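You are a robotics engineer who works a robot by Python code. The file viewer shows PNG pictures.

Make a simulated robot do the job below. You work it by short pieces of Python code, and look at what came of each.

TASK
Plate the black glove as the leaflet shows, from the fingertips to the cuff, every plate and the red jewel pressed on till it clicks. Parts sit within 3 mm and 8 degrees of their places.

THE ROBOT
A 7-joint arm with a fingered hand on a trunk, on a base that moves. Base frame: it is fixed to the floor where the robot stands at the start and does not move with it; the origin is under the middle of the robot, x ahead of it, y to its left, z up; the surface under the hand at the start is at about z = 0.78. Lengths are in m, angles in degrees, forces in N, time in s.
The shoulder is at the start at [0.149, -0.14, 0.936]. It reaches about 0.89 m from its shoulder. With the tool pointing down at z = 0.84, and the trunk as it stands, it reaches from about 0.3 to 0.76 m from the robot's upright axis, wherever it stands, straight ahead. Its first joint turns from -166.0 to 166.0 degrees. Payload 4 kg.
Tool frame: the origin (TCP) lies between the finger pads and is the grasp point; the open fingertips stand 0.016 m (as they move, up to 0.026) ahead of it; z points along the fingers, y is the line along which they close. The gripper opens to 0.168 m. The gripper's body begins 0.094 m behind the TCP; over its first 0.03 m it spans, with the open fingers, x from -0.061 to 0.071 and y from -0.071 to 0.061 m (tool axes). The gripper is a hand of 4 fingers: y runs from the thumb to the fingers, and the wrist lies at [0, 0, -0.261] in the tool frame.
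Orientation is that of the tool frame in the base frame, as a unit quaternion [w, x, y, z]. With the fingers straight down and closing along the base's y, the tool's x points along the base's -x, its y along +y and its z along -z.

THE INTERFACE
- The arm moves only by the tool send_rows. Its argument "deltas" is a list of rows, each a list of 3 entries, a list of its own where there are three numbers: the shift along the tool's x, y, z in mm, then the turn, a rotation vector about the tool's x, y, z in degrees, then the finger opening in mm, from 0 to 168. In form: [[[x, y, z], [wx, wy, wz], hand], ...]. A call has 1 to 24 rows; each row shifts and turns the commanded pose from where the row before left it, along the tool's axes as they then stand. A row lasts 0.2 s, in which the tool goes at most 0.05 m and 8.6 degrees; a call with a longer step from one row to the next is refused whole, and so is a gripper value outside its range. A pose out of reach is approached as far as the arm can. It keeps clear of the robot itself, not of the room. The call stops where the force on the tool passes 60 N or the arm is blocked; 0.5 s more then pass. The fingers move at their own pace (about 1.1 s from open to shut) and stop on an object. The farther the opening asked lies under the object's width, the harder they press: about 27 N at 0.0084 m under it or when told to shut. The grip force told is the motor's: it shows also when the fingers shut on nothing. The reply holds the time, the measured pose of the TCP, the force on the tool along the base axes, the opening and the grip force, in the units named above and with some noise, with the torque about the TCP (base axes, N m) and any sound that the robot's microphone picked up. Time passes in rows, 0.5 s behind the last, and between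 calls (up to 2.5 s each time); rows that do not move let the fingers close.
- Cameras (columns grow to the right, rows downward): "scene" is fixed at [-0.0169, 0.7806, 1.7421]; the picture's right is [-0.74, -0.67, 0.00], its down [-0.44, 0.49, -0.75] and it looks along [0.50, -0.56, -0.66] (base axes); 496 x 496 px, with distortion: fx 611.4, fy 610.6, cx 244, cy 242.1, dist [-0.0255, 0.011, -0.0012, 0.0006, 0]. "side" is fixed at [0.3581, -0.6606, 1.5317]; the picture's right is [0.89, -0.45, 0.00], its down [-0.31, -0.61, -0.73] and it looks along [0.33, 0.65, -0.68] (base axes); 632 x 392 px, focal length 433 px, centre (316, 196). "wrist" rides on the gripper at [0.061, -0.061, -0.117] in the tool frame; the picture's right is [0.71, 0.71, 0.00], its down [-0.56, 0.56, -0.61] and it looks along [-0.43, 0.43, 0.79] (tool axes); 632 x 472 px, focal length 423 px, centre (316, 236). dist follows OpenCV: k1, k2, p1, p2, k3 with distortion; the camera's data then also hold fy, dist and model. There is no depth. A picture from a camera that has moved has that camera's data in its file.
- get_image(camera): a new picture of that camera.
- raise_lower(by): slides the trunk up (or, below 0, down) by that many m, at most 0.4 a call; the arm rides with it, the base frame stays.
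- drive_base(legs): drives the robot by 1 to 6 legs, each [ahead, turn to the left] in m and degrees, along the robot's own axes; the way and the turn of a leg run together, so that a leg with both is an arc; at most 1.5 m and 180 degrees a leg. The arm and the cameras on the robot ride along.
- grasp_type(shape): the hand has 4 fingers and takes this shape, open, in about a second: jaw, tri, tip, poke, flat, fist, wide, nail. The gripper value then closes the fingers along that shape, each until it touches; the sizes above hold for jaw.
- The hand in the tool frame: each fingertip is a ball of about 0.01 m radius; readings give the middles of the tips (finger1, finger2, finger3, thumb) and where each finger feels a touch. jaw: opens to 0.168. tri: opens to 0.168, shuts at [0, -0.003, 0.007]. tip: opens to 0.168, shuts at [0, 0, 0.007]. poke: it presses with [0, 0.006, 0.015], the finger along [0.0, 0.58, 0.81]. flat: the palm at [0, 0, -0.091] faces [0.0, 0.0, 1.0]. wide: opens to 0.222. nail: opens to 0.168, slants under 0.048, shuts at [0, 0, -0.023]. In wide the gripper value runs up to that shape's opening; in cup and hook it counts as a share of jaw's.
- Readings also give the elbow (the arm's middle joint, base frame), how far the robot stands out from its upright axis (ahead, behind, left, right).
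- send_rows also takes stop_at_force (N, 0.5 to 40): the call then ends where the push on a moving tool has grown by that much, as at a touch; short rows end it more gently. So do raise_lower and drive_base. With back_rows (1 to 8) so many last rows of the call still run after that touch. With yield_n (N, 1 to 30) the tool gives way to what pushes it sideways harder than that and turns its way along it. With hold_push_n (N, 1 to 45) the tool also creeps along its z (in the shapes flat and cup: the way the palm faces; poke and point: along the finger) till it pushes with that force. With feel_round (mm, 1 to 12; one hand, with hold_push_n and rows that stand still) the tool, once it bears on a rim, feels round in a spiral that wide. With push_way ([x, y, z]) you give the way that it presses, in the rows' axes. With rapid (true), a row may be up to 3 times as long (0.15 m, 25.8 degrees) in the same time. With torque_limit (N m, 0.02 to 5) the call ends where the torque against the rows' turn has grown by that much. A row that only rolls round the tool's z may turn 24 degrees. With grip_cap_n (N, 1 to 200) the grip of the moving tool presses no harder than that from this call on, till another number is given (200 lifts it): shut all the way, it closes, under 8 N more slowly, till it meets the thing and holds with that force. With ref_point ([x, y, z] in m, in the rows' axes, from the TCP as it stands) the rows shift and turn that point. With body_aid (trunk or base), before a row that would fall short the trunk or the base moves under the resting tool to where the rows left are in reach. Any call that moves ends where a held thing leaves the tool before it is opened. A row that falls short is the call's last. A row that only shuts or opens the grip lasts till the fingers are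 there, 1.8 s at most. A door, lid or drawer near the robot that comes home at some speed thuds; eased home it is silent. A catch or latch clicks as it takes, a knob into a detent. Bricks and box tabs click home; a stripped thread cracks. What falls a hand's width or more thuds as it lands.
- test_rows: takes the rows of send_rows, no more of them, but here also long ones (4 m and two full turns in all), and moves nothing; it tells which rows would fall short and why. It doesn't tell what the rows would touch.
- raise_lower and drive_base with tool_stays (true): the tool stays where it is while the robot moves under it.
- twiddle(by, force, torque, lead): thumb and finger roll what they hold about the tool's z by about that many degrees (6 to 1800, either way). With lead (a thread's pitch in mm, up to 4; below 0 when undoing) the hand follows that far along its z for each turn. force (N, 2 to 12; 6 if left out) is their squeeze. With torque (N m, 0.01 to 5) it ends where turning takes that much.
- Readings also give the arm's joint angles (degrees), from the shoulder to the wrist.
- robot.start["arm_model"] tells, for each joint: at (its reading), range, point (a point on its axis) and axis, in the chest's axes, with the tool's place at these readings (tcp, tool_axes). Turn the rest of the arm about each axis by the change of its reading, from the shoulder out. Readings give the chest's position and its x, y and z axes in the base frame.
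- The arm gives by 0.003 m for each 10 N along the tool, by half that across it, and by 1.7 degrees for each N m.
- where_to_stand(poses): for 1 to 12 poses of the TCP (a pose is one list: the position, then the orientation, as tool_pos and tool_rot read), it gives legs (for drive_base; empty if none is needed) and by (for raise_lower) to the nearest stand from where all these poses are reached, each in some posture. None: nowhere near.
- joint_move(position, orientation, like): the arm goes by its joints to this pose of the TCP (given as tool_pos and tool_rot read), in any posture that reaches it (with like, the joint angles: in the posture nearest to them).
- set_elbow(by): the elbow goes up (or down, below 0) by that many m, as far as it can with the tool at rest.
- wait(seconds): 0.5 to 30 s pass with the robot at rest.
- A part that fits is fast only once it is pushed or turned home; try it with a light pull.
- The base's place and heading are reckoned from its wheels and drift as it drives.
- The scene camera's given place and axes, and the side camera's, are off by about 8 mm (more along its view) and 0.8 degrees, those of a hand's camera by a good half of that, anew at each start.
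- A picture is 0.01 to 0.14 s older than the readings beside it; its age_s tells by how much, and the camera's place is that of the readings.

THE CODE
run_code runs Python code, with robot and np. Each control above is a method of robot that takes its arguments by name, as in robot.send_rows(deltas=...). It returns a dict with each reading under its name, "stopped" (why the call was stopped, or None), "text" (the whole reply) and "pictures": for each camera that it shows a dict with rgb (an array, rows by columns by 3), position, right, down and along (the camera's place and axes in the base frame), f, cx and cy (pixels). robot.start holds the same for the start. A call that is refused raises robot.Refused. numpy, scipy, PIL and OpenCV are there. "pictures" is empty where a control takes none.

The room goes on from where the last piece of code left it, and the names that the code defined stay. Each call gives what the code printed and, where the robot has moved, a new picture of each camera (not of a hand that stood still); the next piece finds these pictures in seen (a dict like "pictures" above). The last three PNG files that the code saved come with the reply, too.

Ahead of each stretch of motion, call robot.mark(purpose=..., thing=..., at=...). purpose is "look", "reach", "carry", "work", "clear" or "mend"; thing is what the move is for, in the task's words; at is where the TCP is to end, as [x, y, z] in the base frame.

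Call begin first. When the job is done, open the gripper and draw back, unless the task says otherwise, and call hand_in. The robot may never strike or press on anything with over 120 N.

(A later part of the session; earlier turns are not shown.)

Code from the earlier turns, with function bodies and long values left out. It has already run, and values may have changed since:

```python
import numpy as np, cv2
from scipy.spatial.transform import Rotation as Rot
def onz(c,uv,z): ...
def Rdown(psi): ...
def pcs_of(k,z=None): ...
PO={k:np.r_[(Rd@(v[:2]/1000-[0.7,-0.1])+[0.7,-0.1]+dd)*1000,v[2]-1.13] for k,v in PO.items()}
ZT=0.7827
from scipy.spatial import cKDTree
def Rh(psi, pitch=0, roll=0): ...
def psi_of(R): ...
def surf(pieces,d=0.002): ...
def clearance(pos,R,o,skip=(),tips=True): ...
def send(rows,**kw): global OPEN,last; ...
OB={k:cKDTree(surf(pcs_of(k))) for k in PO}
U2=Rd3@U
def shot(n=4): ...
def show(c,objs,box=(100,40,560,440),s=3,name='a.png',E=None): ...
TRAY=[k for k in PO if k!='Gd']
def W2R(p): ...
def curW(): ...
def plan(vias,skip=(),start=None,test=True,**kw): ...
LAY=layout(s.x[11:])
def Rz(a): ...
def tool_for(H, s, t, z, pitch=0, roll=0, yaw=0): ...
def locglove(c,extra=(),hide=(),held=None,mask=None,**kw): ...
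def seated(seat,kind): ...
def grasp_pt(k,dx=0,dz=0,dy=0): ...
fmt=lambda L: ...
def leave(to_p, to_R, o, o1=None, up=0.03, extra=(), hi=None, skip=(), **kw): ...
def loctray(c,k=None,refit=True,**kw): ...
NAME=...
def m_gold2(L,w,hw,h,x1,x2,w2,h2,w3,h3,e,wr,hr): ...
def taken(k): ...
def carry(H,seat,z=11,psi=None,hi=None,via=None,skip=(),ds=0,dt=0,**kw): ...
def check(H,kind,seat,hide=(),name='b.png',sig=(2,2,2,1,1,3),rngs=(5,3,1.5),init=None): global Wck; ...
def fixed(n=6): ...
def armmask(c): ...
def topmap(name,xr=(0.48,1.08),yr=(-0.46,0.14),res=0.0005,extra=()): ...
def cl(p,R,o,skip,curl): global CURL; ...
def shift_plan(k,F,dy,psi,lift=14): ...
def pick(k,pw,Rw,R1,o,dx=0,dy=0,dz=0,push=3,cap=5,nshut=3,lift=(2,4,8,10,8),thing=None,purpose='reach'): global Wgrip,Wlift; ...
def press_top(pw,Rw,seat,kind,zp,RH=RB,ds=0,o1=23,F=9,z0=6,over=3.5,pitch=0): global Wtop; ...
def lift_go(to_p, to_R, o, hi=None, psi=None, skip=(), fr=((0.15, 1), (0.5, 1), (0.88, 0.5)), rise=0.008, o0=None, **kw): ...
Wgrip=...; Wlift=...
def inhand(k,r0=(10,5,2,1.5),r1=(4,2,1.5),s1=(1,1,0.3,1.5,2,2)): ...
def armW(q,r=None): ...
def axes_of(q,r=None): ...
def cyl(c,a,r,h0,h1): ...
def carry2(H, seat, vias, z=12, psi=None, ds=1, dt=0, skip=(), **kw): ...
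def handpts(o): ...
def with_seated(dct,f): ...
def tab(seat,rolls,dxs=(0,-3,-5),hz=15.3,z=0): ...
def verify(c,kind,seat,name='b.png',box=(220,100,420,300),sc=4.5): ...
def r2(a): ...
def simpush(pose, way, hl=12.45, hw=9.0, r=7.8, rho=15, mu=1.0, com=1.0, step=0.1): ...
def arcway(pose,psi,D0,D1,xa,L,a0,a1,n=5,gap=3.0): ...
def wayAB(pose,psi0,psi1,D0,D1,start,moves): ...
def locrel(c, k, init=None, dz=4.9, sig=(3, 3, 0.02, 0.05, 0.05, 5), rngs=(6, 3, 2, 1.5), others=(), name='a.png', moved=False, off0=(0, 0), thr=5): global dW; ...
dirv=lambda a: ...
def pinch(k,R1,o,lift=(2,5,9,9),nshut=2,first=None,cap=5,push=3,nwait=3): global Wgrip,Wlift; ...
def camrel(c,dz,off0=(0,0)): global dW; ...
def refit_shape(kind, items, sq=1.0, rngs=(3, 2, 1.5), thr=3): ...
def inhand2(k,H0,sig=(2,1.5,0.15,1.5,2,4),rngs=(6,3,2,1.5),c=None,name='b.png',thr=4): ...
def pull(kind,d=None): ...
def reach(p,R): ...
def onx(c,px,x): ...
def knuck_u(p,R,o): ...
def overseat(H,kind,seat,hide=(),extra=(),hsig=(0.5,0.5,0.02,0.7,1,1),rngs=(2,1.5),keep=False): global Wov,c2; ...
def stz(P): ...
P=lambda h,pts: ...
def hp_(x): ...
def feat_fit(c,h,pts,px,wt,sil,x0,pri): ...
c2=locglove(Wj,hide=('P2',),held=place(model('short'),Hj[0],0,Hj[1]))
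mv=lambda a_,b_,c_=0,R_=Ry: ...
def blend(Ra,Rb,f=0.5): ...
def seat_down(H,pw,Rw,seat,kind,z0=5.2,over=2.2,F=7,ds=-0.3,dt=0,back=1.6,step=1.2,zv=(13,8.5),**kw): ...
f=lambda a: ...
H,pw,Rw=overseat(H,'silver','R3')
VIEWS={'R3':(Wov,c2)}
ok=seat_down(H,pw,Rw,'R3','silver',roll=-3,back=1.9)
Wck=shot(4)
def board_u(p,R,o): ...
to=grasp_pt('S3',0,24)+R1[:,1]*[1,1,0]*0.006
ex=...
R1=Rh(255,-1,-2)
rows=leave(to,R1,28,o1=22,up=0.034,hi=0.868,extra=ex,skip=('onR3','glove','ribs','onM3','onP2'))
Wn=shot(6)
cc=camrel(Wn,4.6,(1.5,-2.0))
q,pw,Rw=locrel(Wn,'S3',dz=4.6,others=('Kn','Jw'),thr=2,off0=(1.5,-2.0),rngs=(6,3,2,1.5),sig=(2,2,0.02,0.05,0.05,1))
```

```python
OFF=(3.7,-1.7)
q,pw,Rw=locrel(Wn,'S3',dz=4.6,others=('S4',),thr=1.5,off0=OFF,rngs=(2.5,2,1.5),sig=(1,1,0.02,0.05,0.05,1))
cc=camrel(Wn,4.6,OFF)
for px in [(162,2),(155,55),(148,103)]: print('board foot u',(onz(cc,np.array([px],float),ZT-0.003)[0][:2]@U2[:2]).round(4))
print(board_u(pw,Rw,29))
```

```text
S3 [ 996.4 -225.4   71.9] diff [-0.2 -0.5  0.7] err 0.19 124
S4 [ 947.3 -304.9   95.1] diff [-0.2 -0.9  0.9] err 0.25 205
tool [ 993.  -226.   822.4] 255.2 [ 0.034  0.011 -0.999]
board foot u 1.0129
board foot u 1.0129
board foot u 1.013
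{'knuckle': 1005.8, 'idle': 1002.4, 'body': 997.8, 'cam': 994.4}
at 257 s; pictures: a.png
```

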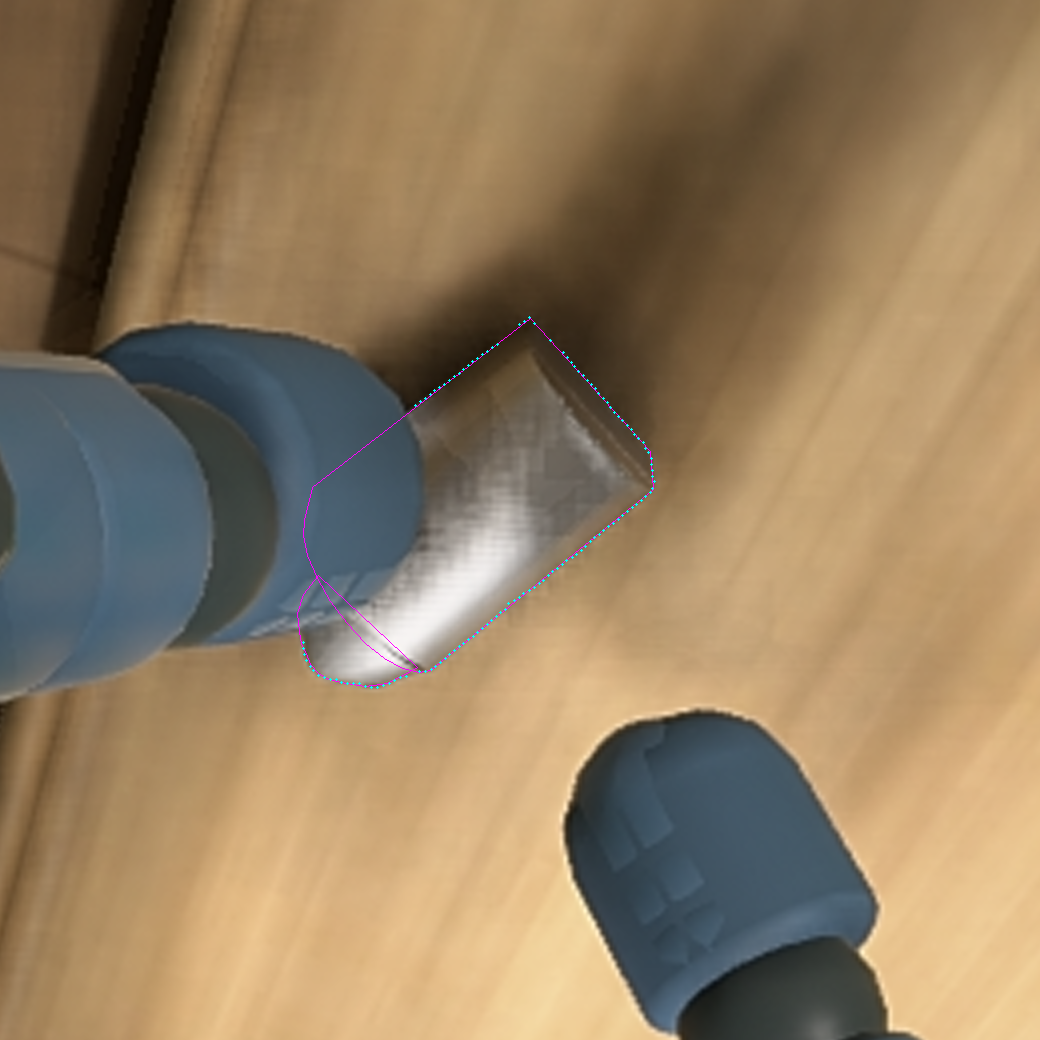

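```python
PO['S3']=q; CURL=0; R1=Rh(255,-1,-2)
print(board_u(grasp_pt('S3',0,1,1.7),R1,29.5))
pick('S3',pw,Rw,R1,28,dx=0,dy=1.7,dz=0.5,nshut=2,lift=(2,5,9,9))
Hn=R1.T@Rz(q[2]+0.5)
H=inhand2('S3',(np.array([0,0,0.016]),Hn),sig=(1.5,1,0.02,0.2,0.5,3),rngs=(4,2,1.5),thr=2.5)
```

```text
{'knuckle': 1007.8, 'idle': 1004.7, 'body': 999.3, 'cam': 995.5}
4 rows, clearance (np.float64(9.7), 'rimb', 'tip', 3)
t 258.2 pos [ 992.9 -222.3  803.2] psi 255.1 z [ 0.039  0.005 -0.999] F [-0.6, -0.7, 1.7] w 29.4 gf 0.0 q [24.4, -25.6, 65.1, 36.7, 0.8, 75.9, -155.5] stop None {'touch': [None, [0.0061, 0.0231, 0.0167], None, None], "joints allow a turn about the tool's z of": [330.0, -50.0]}
t 260.2 pos [ 992.1 -221.6  804.2] psi 255.1 z [ 0.039  0.005 -0.999] F [-0.5, 0.5, 2.7] w 17.4 gf 5.0 q [24.5, -25.8, 64.9, 37.0, 0.7, 75.8, -155.4] stop None {'mean force': [-0.88, 0.31, 2.89], 'touch': [None, [0.001, 0.0123, 0.01], None, [-0.0009, -0.0101, 0.0082]], "joints allow a turn about the tool's z of": [330.0, -50.0]}
[[0.1153, 0.0002, -0.0042], [0.0008, 0.0173, 0.0055], [-0.1153, -0.0002, -0.0059], [-0.0003, -0.0169, 0.006]]
t 261.4 pos [ 992.5 -221.3  828.1] psi 255.1 z [ 0.042  0.002 -0.999] F [-0.1, -0.3, -0.3] w 17.0 gf 5.2 q [23.3, -24.2, 63.0, 35.8, 0.9, 78.9, -156.0] stop None {'touch': [None, [-0.0005, 0.0099, 0.0077], None, [-0.0009, -0.0096, 0.0091]], "joints allow a turn about the tool's z of": [330.0, -10.0]}
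[[0.1051, 0.0003, 0.0024], [0.0008, 0.0173, 0.0055], [-0.1051, 0.0004, 0.0023], [-0.0003, -0.0169, 0.006]]
in hand [ 0.73  0.59 15.97] [-2.17  1.05  1.96] [177.83   1.05   1.96] err 0.22 106
at 261 s; pictures: scene, wrist, side, b.png
```

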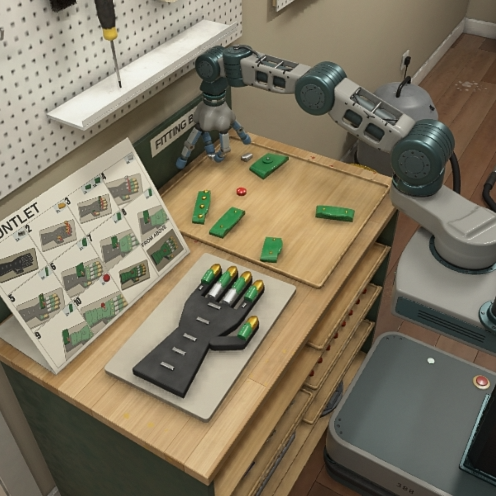

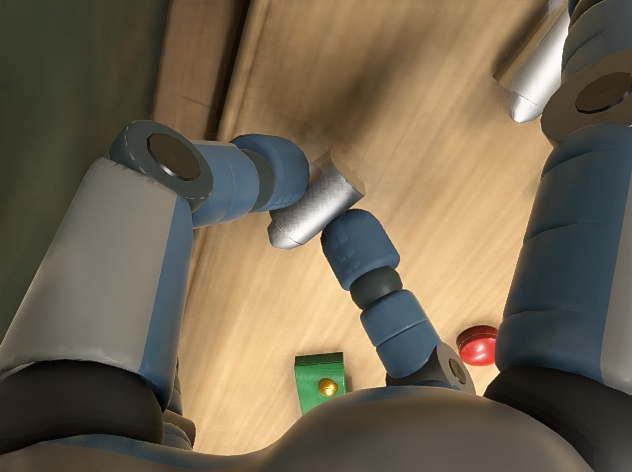

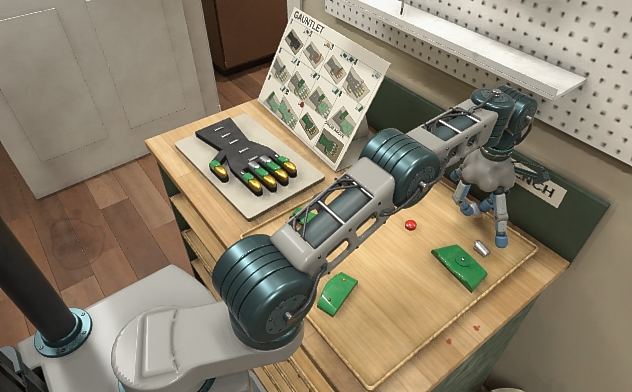

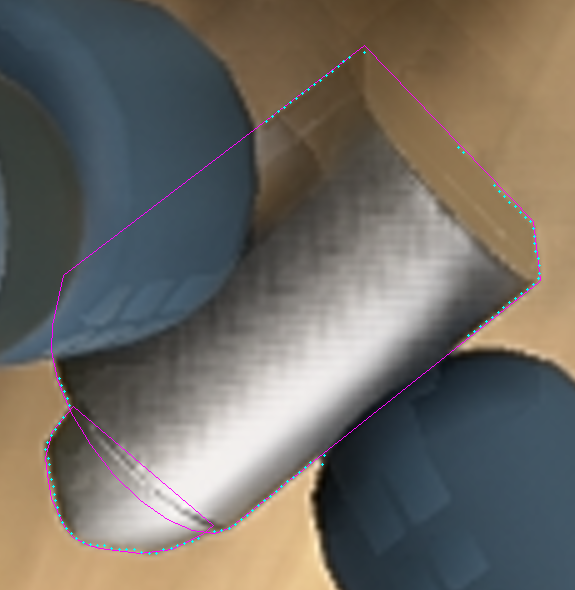

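```python
taken('S3'); CURL=2
print([fmt(clearance(*tool_for(H,*LAY['P3'],0,roll=r_),17))[:4] for r_ in(-2.5,)])
rows,p1=carry2(H,'P3',[(0.972,-0.205,0.835,0.02),(0.86,-0.11,0.848,0.35),(0.745,0.03,0.868,0.75)],z=18,ds=-2,roll=-2.5,psi=104)
if len(rows)<=24:
    robot.mark(purpose='carry',thing='silver finger plate',at=W2R(p1).tolist())
    send(rows)
    H,pw,Rw=overseat(H,'silver','P3')
```

```text
[[(-4.3, 'onR3', 'tip'), (2.4, 'glove', 'tip'), (5.1, 'ribs', 'tip'), (5.5, 'onR2', 'tip')]]
22 rows, clearance (np.float64(8.2), 'onR3', 'tip', 21)
every row is in reach
t 266.4 pos [676.3 171.  853.7] psi 104.1 z [-0.073 -0.032 -0.997] F [0.7, 0.0, -0.6] w 17.0 gf 5.4 q [2.6, -52.9, 46.0, 61.8, -10.7, 75.5, 55.6] stop None {'touch': [None, [0.0007, 0.0099, 0.008], None, [-0.0019, -0.0104, 0.0091]], "joints allow a turn about the tool's z of": [130.0, -290.0]}
in hand moved [-0.   -0.02 -0.    0.02  0.22  0.28] 0.23 [ 0.74  0.57 15.97]
located: shift [0.99 0.99 0.98] [-0.12  0.08  0.14] n 286 med 0.65
P3 s,t,z [-5.28  3.2  21.03] yaw,pitch,roll [ 0.31  0.24 -2.44]
dW [-0.7 -2.1  4.4]
at 266 s; pictures: scene, wrist, side, b.png
```

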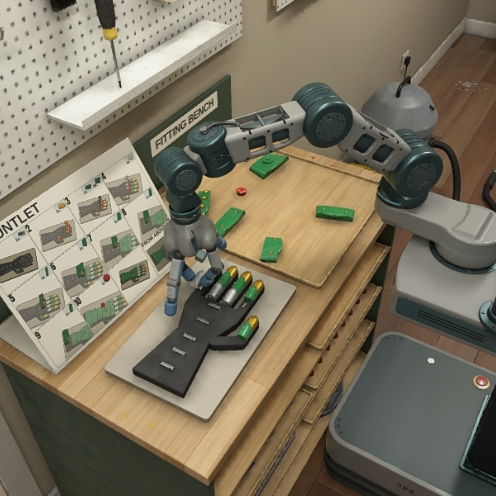

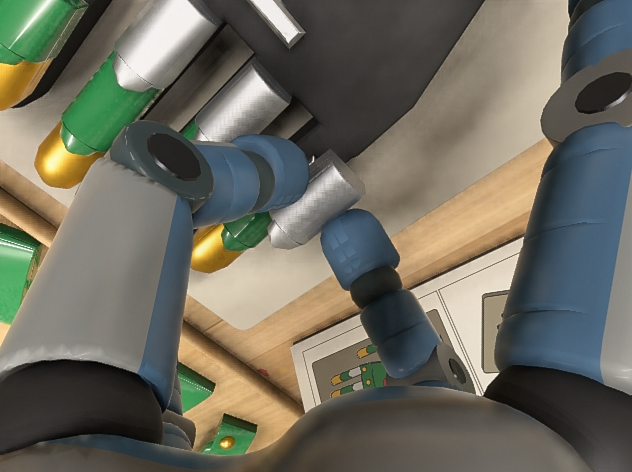

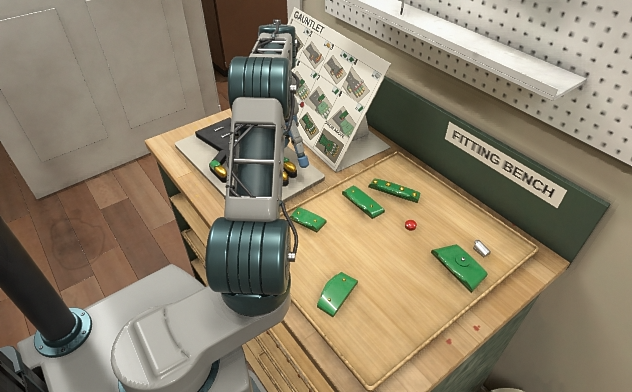

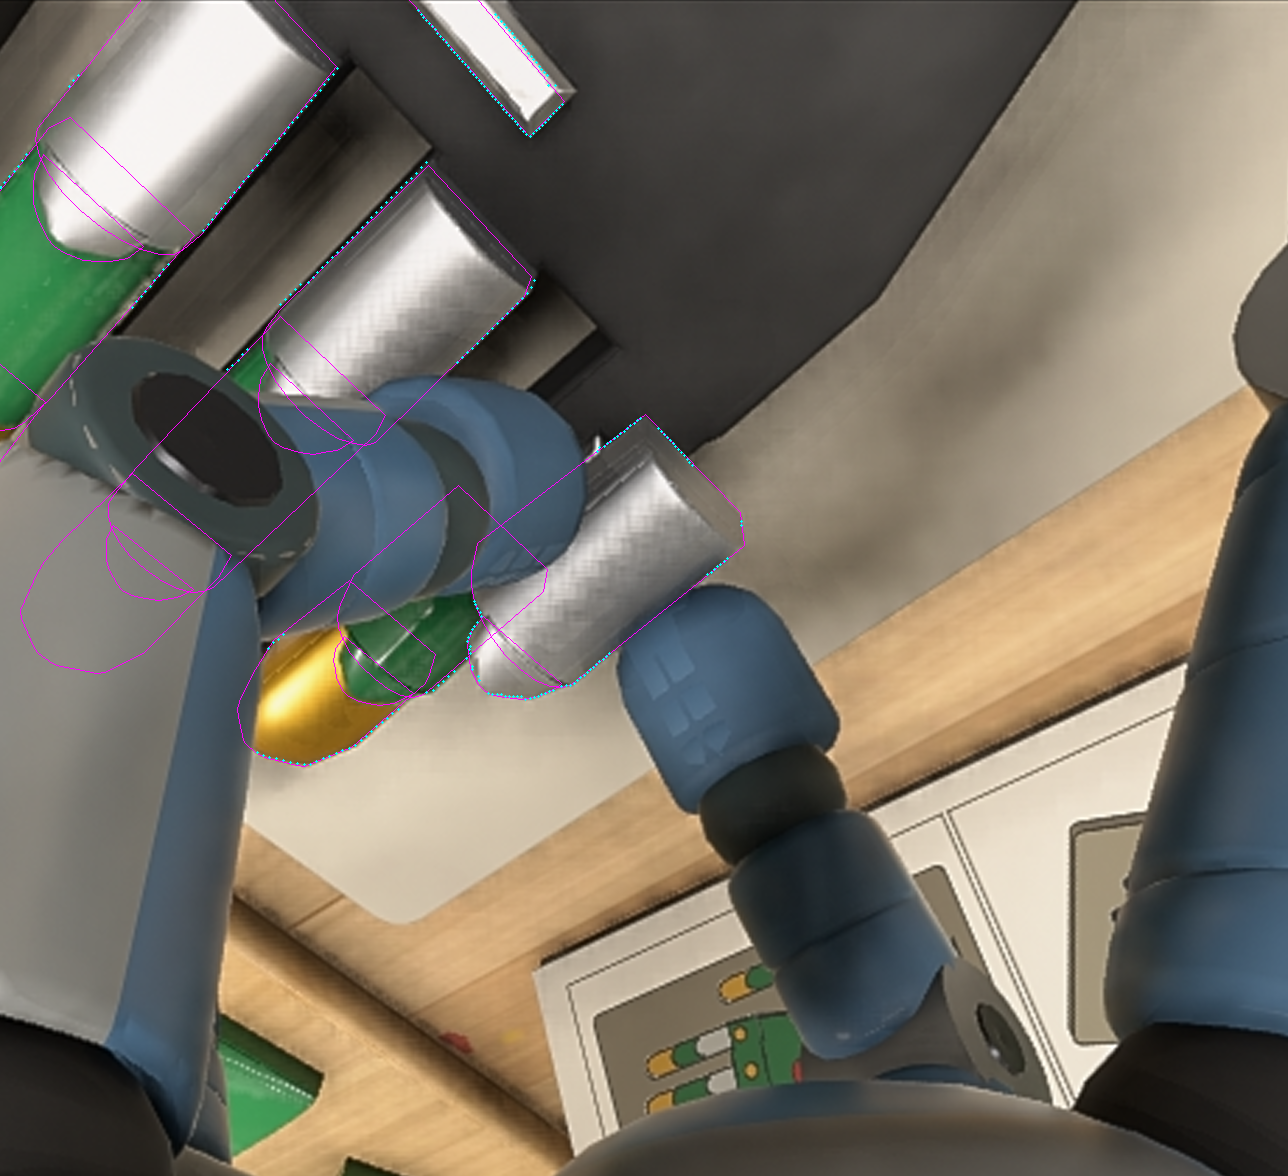

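```python
VIEWS['P3']=Wov
def step_to(H,pw,Rw,seat,kind,z,ds,**kw):
    p1,R1=tool_for(H,LAY[seat][0]+ds,LAY[seat][1],z,**kw); rows=plan([(p1,R1,0)],start=(pw,Rw,0),acc=4,test=False)
    robot.mark(purpose='carry',thing=NAME[kind],at=W2R(p1).tolist()); send(rows)
step_to(H,pw,Rw,'P3','silver',13,-2.3,roll=-3)
H,pw,Rw=overseat(H,'silver','P3')
```

```text
3 rows, clearance (np.float64(4.1), 'onR3', 'tip', 2)
t 267.2 pos [674.4 166.1 847. ] psi 103.4 z [-0.077 -0.033 -0.996] F [1.0, 0.2, 0.1] w 17.0 gf 5.0 q [3.3, -53.7, 46.1, 63.2, -10.7, 74.5, 56.2] stop None {'touch': [None, [0.0004, 0.0096, 0.0084], None, [-0.0009, -0.0101, 0.0094]], "joints allow a turn about the tool's z of": [120.0, -290.0]}
in hand moved [ 0.02  0.02 -0.   -0.02  0.45  0.22] 0.21 [ 0.72  0.59 15.97]
located: shift [ 1.26  0.18 -0.2 ] [-0.01  0.17  0.09] n 319 med 0.74
P3 s,t,z [-1.24 -0.43 13.69] yaw,pitch,roll [-0.    0.63 -2.97]
dW [ 0.  -2.3  5. ]
at 267 s; pictures: scene, wrist, side, b.png
```

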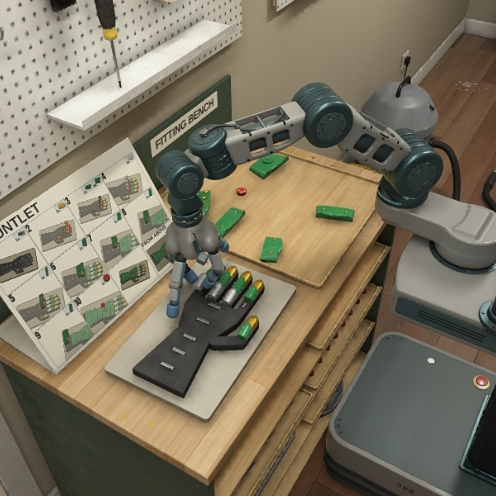

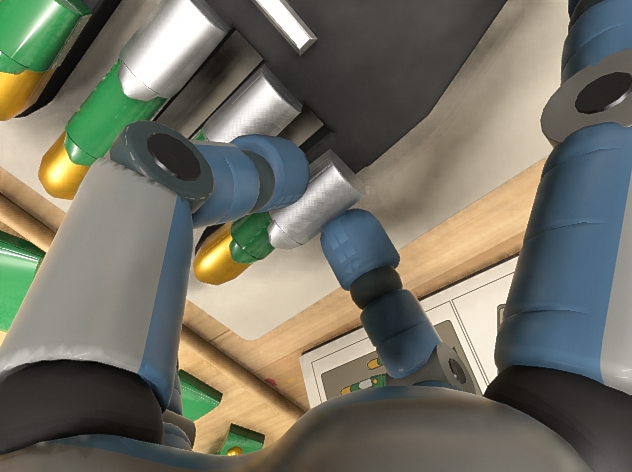

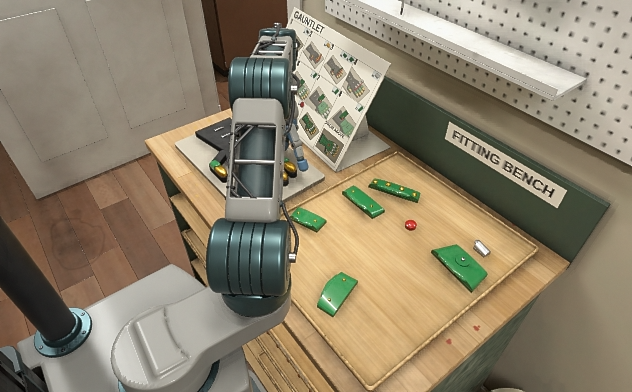

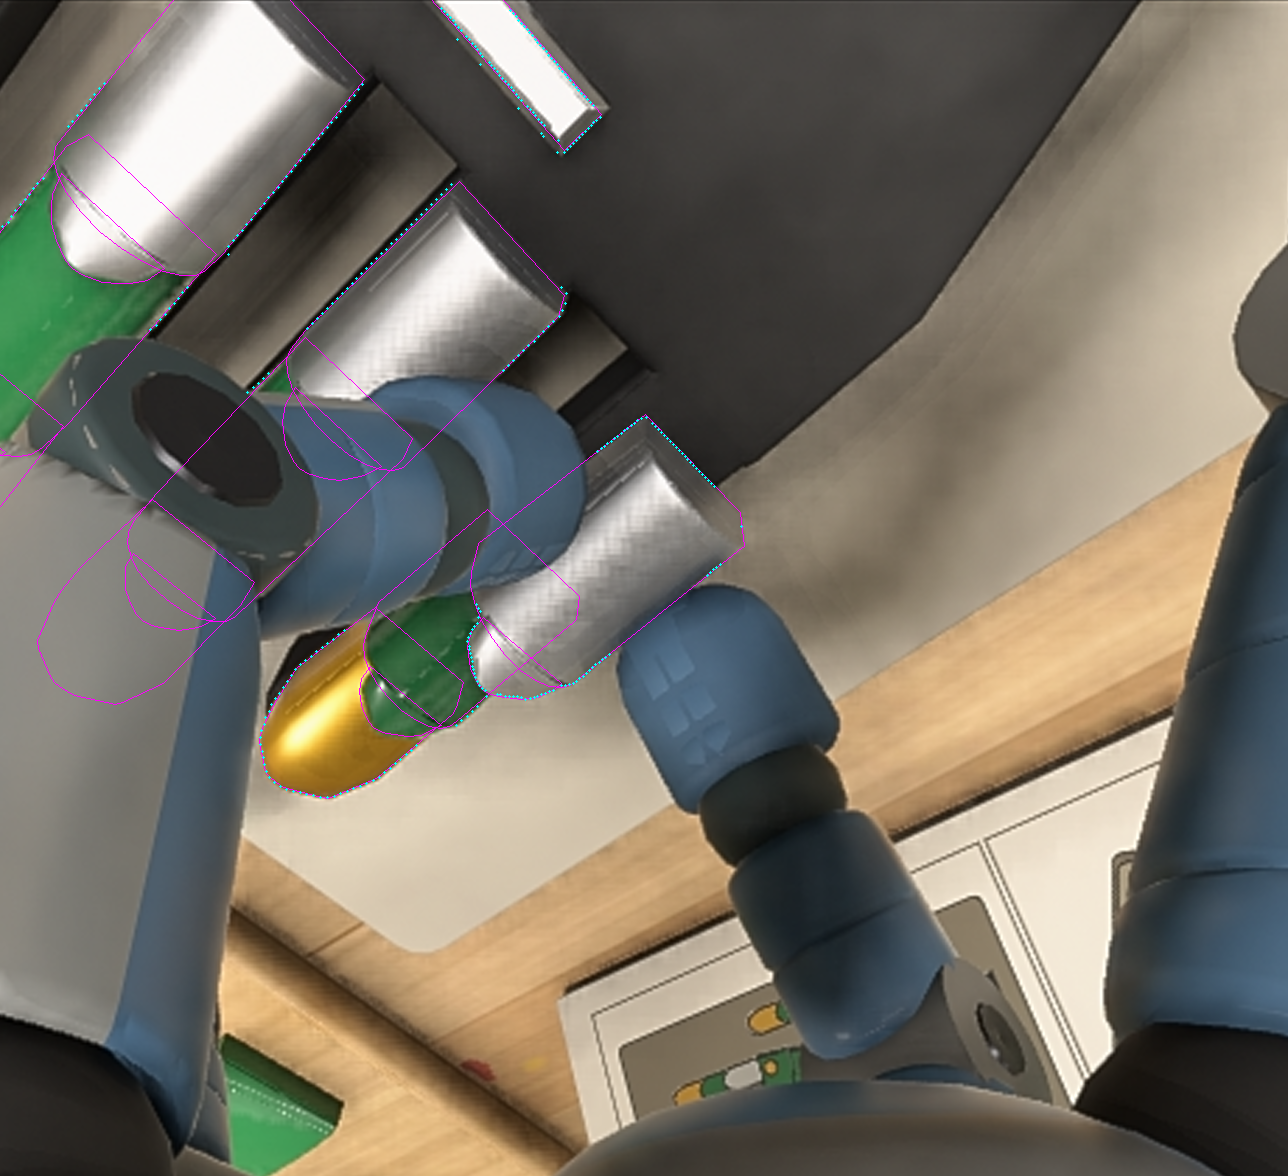

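```python
ok=seat_down(H,pw,Rw,'P3','silver',roll=-3.2,back=1.8,ds=-0.15,zv=(12.5,8.5),over=2.4); print(ok)
if ok: pull('silver')
Wck=shot(4); verify(Wck,'silver','P3')
```

```text
t 269.8 pos [674.  166.9 832.7] psi 103.5 z [-0.085 -0.04  -0.996] F [-0.9, -0.1, 1.8] w 17.6 gf 4.3 q [3.1, -53.3, 47.4, 63.5, -10.7, 73.3, 55.9] stop stopped in row 10: the force on the tool changed by as much as was asked; the commanded pose now lies on the row's line, as far along as the tool got {'touch': [None, [0.0004, 0.0097, 0.0084], None, [0.0006, -0.0127, 0.0095]], "joints allow a turn about the tool's z of": [130.0, -290.0], 'heard': 'snap', 'stopped in row 10': "the force on the tool changed by as much as was asked; the commanded pose now lies on the row's line, as far along as the tool got"}
True
t 270.7 pos [673.6 165.5 835.5] psi 103.5 z [-0.085 -0.04  -0.996] F [-0.5, 2.0, -0.2] w 17.0 gf 5.0 q [3.1, -53.2, 47.1, 63.5, -10.7, 73.6, 55.9] stop None {'mean force': [-0.86, 1.26, 0.07], 'touch': [None, [0.0002, 0.0091, 0.0089], None, [-0.0004, -0.0098, 0.0106]], "joints allow a turn about the tool's z of": [130.0, -290.0]}
located: shift [ 0.77  1.32 -0.24] [0.04 0.16 0.17] n 320 med 0.71
P3 s,t,z [-0.37 -0.02  0.  ] yaw,pitch,roll [ 0.53 -0.    0.  ]
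err 0.17 67
at 271 s; pictures: scene, wrist, side, b.png
```

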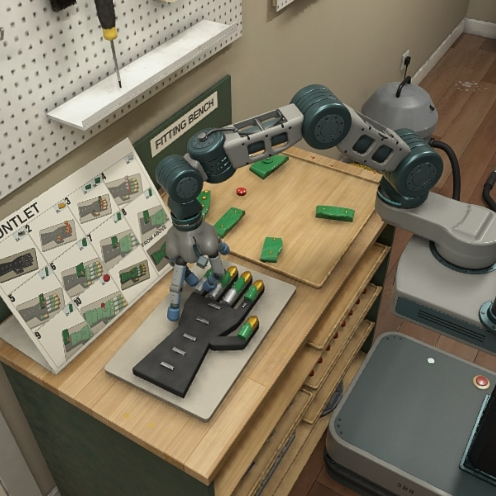

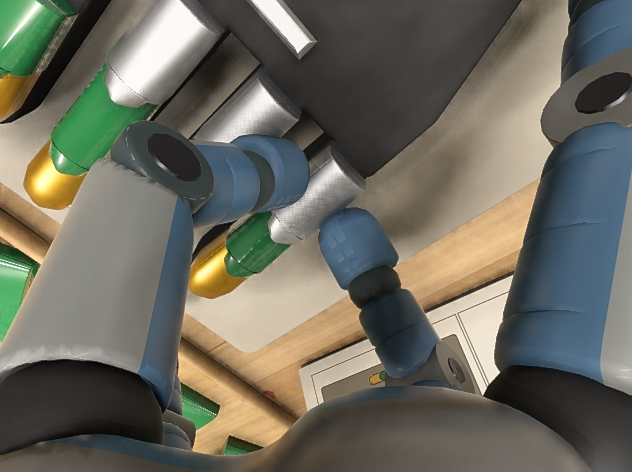

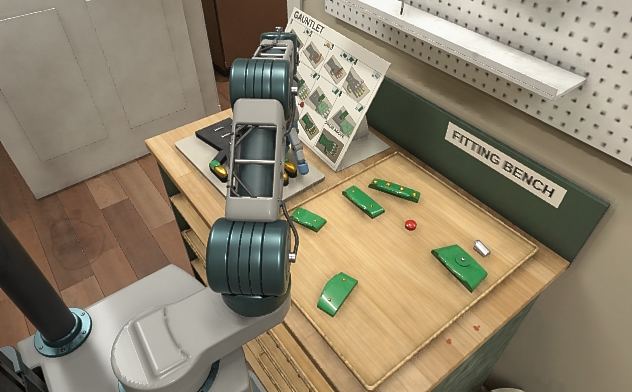

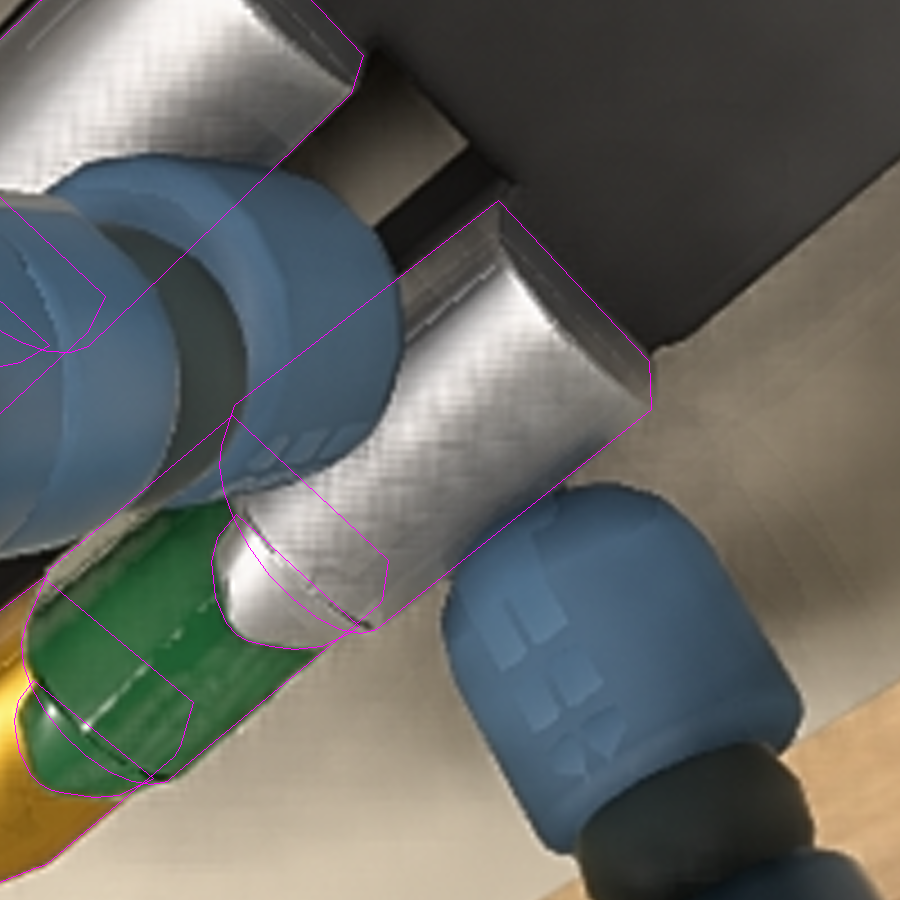

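```python
seated('P3','silver'); PO['S4']=np.array([947.4,-304.3,94.6]); OB['S4']=cKDTree(surf(pcs_of('S4')))
R1=Rh(94.6,-0.5,-2); 
for o,dy in((28,-1.5),(30,-2.5)): print([fmt([cl(grasp_pt('S4',0,0.8,dy),R1,o_,('S4',),cu)])[0] for o_,cu in((o,0),(17,1),(17,2))])
CURL=0; to=grasp_pt('S4',0,26,-2)
ex=[(np.array([0.74,0.02,0.864]),Rh(101),28),(np.array([0.85,-0.16,0.846]),Rh(97,0,-1),28),(np.array([0.935,-0.285,0.832]),R1,28)]
rows=leave(to,R1,28,o1=22,up=0.034,hi=0.868,extra=ex,skip=('onP3','glove','ribs','onR3'))
robot.mark(purpose='reach',thing='silver finger plate',at=W2R(to).tolist())
send(rows)
Wn=shot(6); OFF=(2.0,-2.0)
q,pw,Rw=locrel(Wn,'S4',dz=4.6,others=('Bk',),thr=2,off0=OFF,rngs=(5,3,2,1.5),sig=(2,2,0.02,0.05,0.05,1))
```

```text
[(2.0, 'Bk', 'tip'), (6.6, 'Bk', 'tip'), (3.1, 'tray', 'idle')]
[(2.0, 'Bk', 'tip'), (7.4, 'Bk', 'tip'), (3.1, 'tray', 'idle')]
17 rows, clearance (np.float64(10.3), 'onR2', 'tip', 0)
every row is in reach
t 275.3 pos [ 951.4 -303.8  833. ] psi 94.9 z [-0.035 -0.014 -0.999] F [-0.2, -0.3, -0.4] w 27.9 gf 0.0 q [33.3, -29.4, 55.1, 50.0, 3.0, 77.0, -2.6] stop None {"joints allow a turn about the tool's z of": [180.0, -170.0]}
S4 [ 946.9 -305.2   93.9] diff [-0.5 -0.9 -0.7] err 0.2 117
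Bk [ 879.2 -315.3 -177.8] diff [-0.3 -1.6 -0.8] err 0.46 193
tool [ 952.9 -305.5  828.6] 94.9 [-0.034 -0.015 -0.999]
at 275 s; pictures: scene, wrist, side, a.png
```

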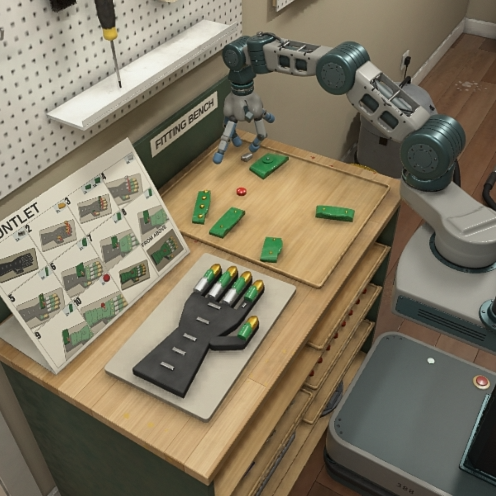

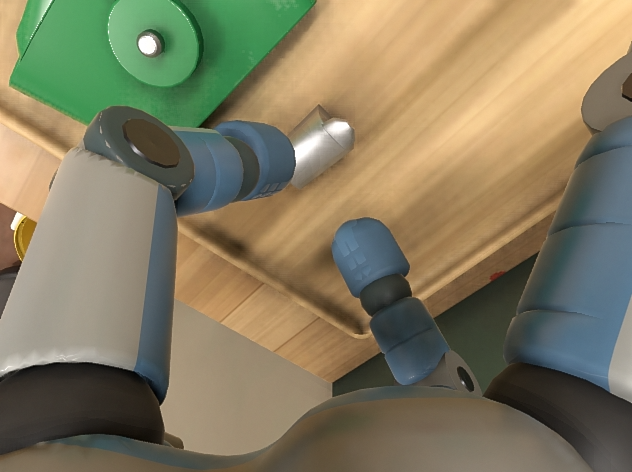

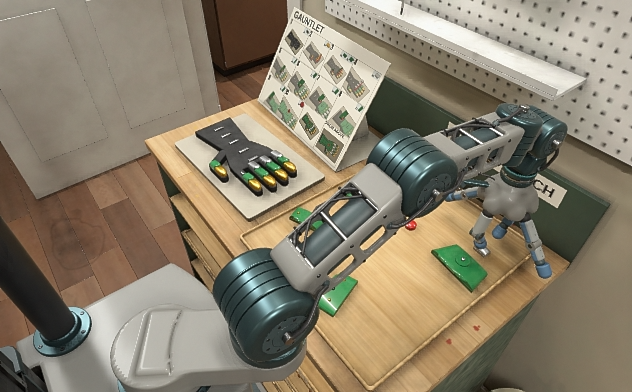

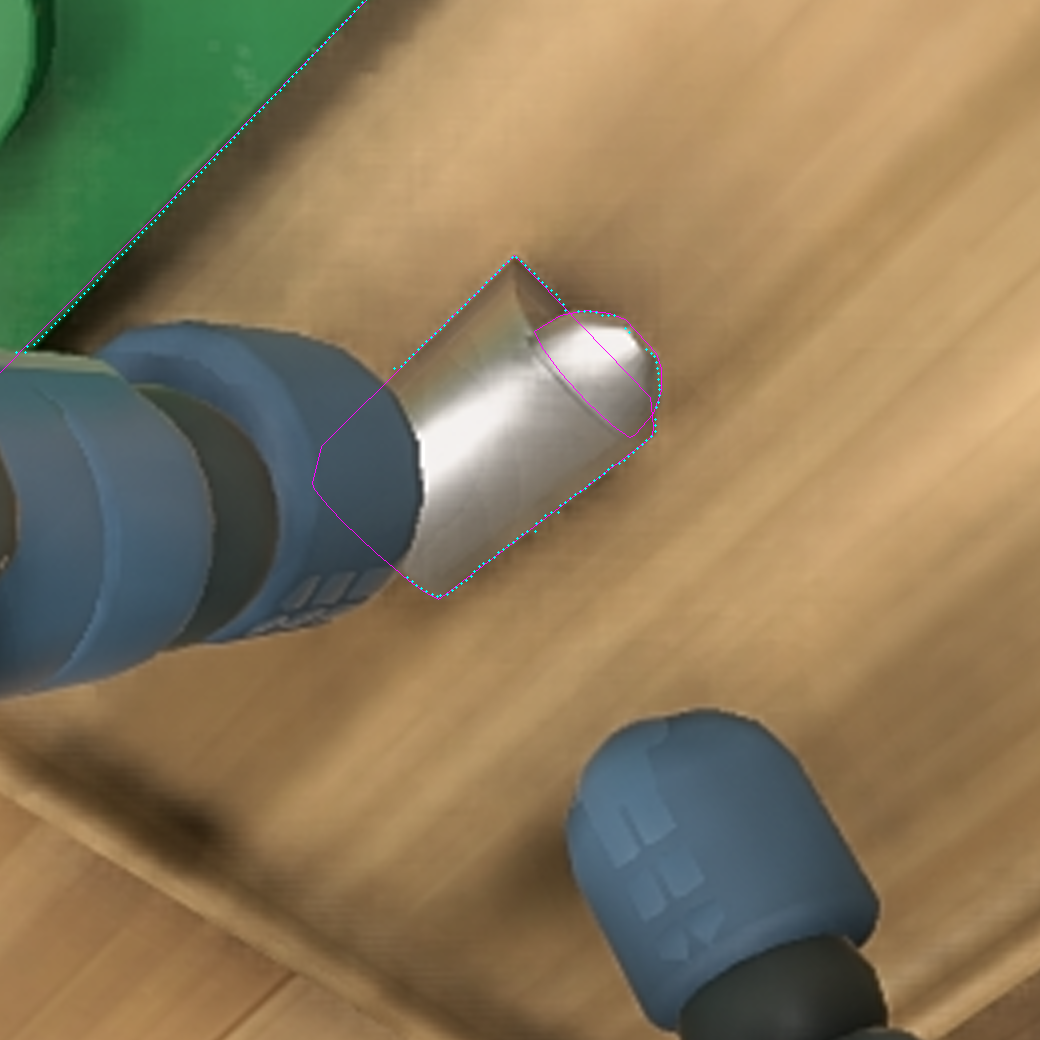

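```python
VIEWS['Bk1']=(Wn,4.6,(2.4,-0.9)); off=np.array([0.4,1.1]); PO['S4']=q+np.r_[off,0]; pw=pw+np.r_[off,0]/1000
R1=Rh(94.3,-0.5,-2); CURL=0
pick('S4',pw,Rw,R1,28,dx=0,dy=-1.8,dz=0.6,nshut=2,lift=(2,5,9,10,6))
VIEWS['Bk2']=(Wgrip,4.6,(2.4,-0.9))
Hn=R1.T@Rz(q[2]+0.2)
H=inhand2('S4',(np.array([0,0,0.016]),Hn),sig=(1.5,1,0.02,0.2,0.5,3),rngs=(4,2,1.5),thr=2.5)
taken('S4'); CURL=2
print([fmt(clearance(*tool_for(H,*LAY['I3'],0,roll=r_),17))[:4] for r_ in(2.5,)])
rows,p1=carry2(H,'I3',[(0.925,-0.28,0.842,0.03),(0.80,-0.14,0.858,0.40),(0.665,0.035,0.870,0.82)],z=18,ds=-2,roll=2.5,psi=282)
```

```text
5 rows, clearance (np.float64(2.5), 'Bk', 'tip', 4)
t 276.5 pos [ 948.5 -303.   803.5] psi 94.5 z [-0.033 -0.015 -0.999] F [-0.3, 0.5, 0.8] w 28.2 gf 0.1 q [34.7, -31.2, 56.2, 53.8, 2.3, 71.9, -1.0] stop None {'touch': [None, [0.0062, 0.0235, 0.0188], None, None], "joints allow a turn about the tool's z of": [180.0, -170.0]}
t 278.7 pos [ 948.3 -303.5  803. ] psi 94.5 z [-0.033 -0.015 -0.999] F [-0.5, 0.9, 1.2] w 18.0 gf 5.3 q [34.7, -31.2, 56.2, 54.0, 2.2, 71.8, -0.9] stop None {'mean force': [0.83, 0.1, 2.65], 'touch': [None, [0.0015, 0.0109, 0.0103], None, [0.0008, -0.0102, 0.0093]], "joints allow a turn about the tool's z of": [180.0, -170.0]}
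[[0.1124, -0.0001, -0.0014], [0.0005, 0.0174, 0.006], [-0.1123, -0.0005, -0.0019], [0.0, -0.0175, 0.0067]]
t 280.2 pos [ 947.2 -302.8  834.4] psi 94.5 z [-0.033 -0.015 -0.999] F [0.8, -0.6, -0.2] w 17.9 gf 4.9 q [33.6, -29.9, 53.6, 52.4, 2.9, 76.0, -1.8] stop None {'touch': [None, [0.0002, 0.01, 0.008], None, [0.0012, -0.01, 0.0093]], "joints allow a turn about the tool's z of": [180.0, -170.0]}
[[0.1054, -0.0003, 0.0004], [0.0005, 0.0174, 0.006], [-0.1045, 0.0012, 0.0012], [0.0, -0.0175, 0.0067]]
in hand [ 1.17  0.77 15.96] [-178.02   -3.17   -2.1 ] [ 1.98 -3.17 -2.1 ] err 0.32 101
[[(-4.4, 'onM3', 'tip'), (2.2, 'glove', 'tip'), (5.0, 'ribs', 'tip'), (6.4, 'onM2', 'tip')]]
26 rows, clearance (np.float64(8.2), 'onM3', 'tip', 25)
every row is in reach
at 280 s; pictures: scene, wrist, side, b.png
```

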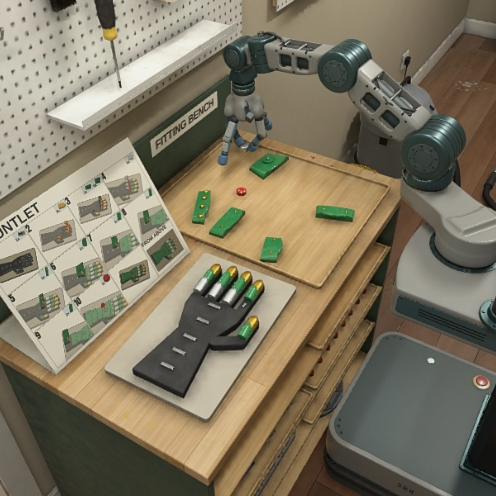

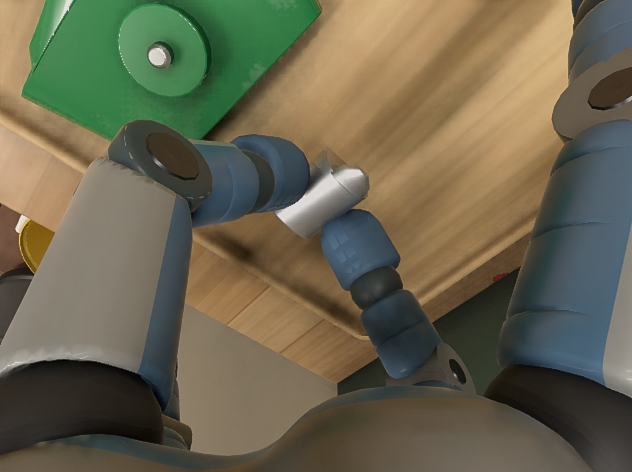

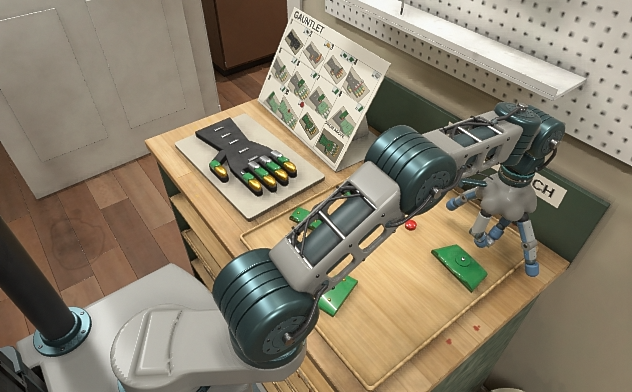

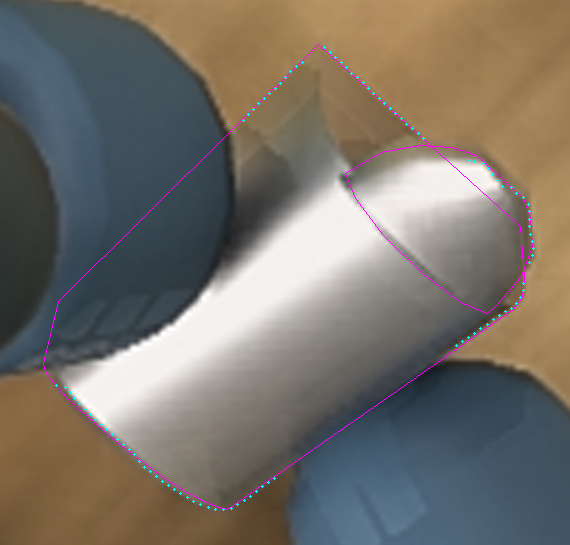

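```python
VIEWS['Bk3']=(Wlift,4.6,(2.4,-0.9))
H=inhand2('S4',(np.array([0.0006,0.0005,0.016]),Hn),sig=(1.5,1,0.02,0.05,0.05,3),rngs=(2,1.5),thr=2.5,name='a.png')
def carry3(H,seat,vias,z=18,psi=None,ds=-2,dt=0,skip=(),fl=0.965,**kw):
    p0,R0=curW(); p1,R1=tool_for(H,LAY[seat][0]+ds,LAY[seat][1]+dt,z,**kw); a=psi_of(R0)%360; b=psi_of(R1)%360
    if psi is not None: b+=360*round((psi-b)/360)
    sl=lambda f:Rh(a+(b-a)*f)@Rot.from_rotvec((1-f)*Rot.from_matrix(Rdown(a).T@R0).as_rotvec()+f*Rot.from_matrix(Rdown(b).T@R1).as_rotvec()).as_matrix()
    v=[(np.array(q[:3]),sl(q[3]),0) for q in vias]; q=np.array(vias[-1][:3]); u=(q-p1)[:2]; u=u/np.linalg.norm(u)*0.010
    v+=[(np.r_[p1[:2]+u,max(q[2]-0.004,p1[2]+0.008)],sl(fl),0),(p1,R1,0)]
    return plan(v,acc=14,skip=skip,round_=0.02,wmax=8.5),p1
rows,p1=carry3(H,'I3',[(0.925,-0.28,0.842,0.06),(0.80,-0.14,0.858,0.42),(0.665,0.035,0.870,0.78)],roll=3,psi=282,fl=0.94)
robot.mark(purpose='carry',thing='silver finger plate',at=W2R(p1).tolist())
for i in range(0,len(rows),24): send(rows[i:i+24])
H,pw,Rw=overseat(H,'silver','I3')
```

```text
in hand [ 0.84  0.72 15.99] [-179.07   -0.48   -2.01] [ 0.93 -0.48 -2.01] err 0.2 103
25 rows, clearance (np.float64(8.5), 'onM3', 'tip', 24)
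every row is in reach
t 285.5 pos [575.6 150.4 856.2] psi 279.2 z [ 0.089  0.024 -0.996] F [0.4, 0.1, -0.5] w 17.9 gf 4.8 q [15.1, -85.1, 33.6, 83.4, 9.4, 60.3, -118.4] stop None {'touch': [None, [0.0001, 0.0098, 0.0078], None, [0.0009, -0.0093, 0.0091]], "joints allow a turn about the tool's z of": [290.0, -50.0]}
t 286.0 pos [574.5 150.3 851.6] psi 280.7 z [ 0.087  0.027 -0.996] F [-1.0, -0.2, -0.1] w 17.9 gf 5.1 q [15.2, -85.3, 33.6, 83.7, 9.1, 59.8, -119.5] stop None {'touch': [None, [-0.0001, 0.0092, 0.0089], None, [0.0006, -0.0102, 0.009]], "joints allow a turn about the tool's z of": [290.0, -50.0]}
in hand moved [ 0.21 -0.01 -0.   -1.08 -0.74  0.33] 0.21 [ 1.05  0.73 15.99]
located: shift [ 2.88 -0.07 -1.74] [-0.14  0.03 -0.1 ] n 488 med 0.8
I3 s,t,z [-2.5   5.21 19.52] yaw,pitch,roll [-0.08 -0.6   2.06]
dW [-0.2  0.2  3.8]
at 286 s; pictures: scene, wrist, side, a.png, b.png
```

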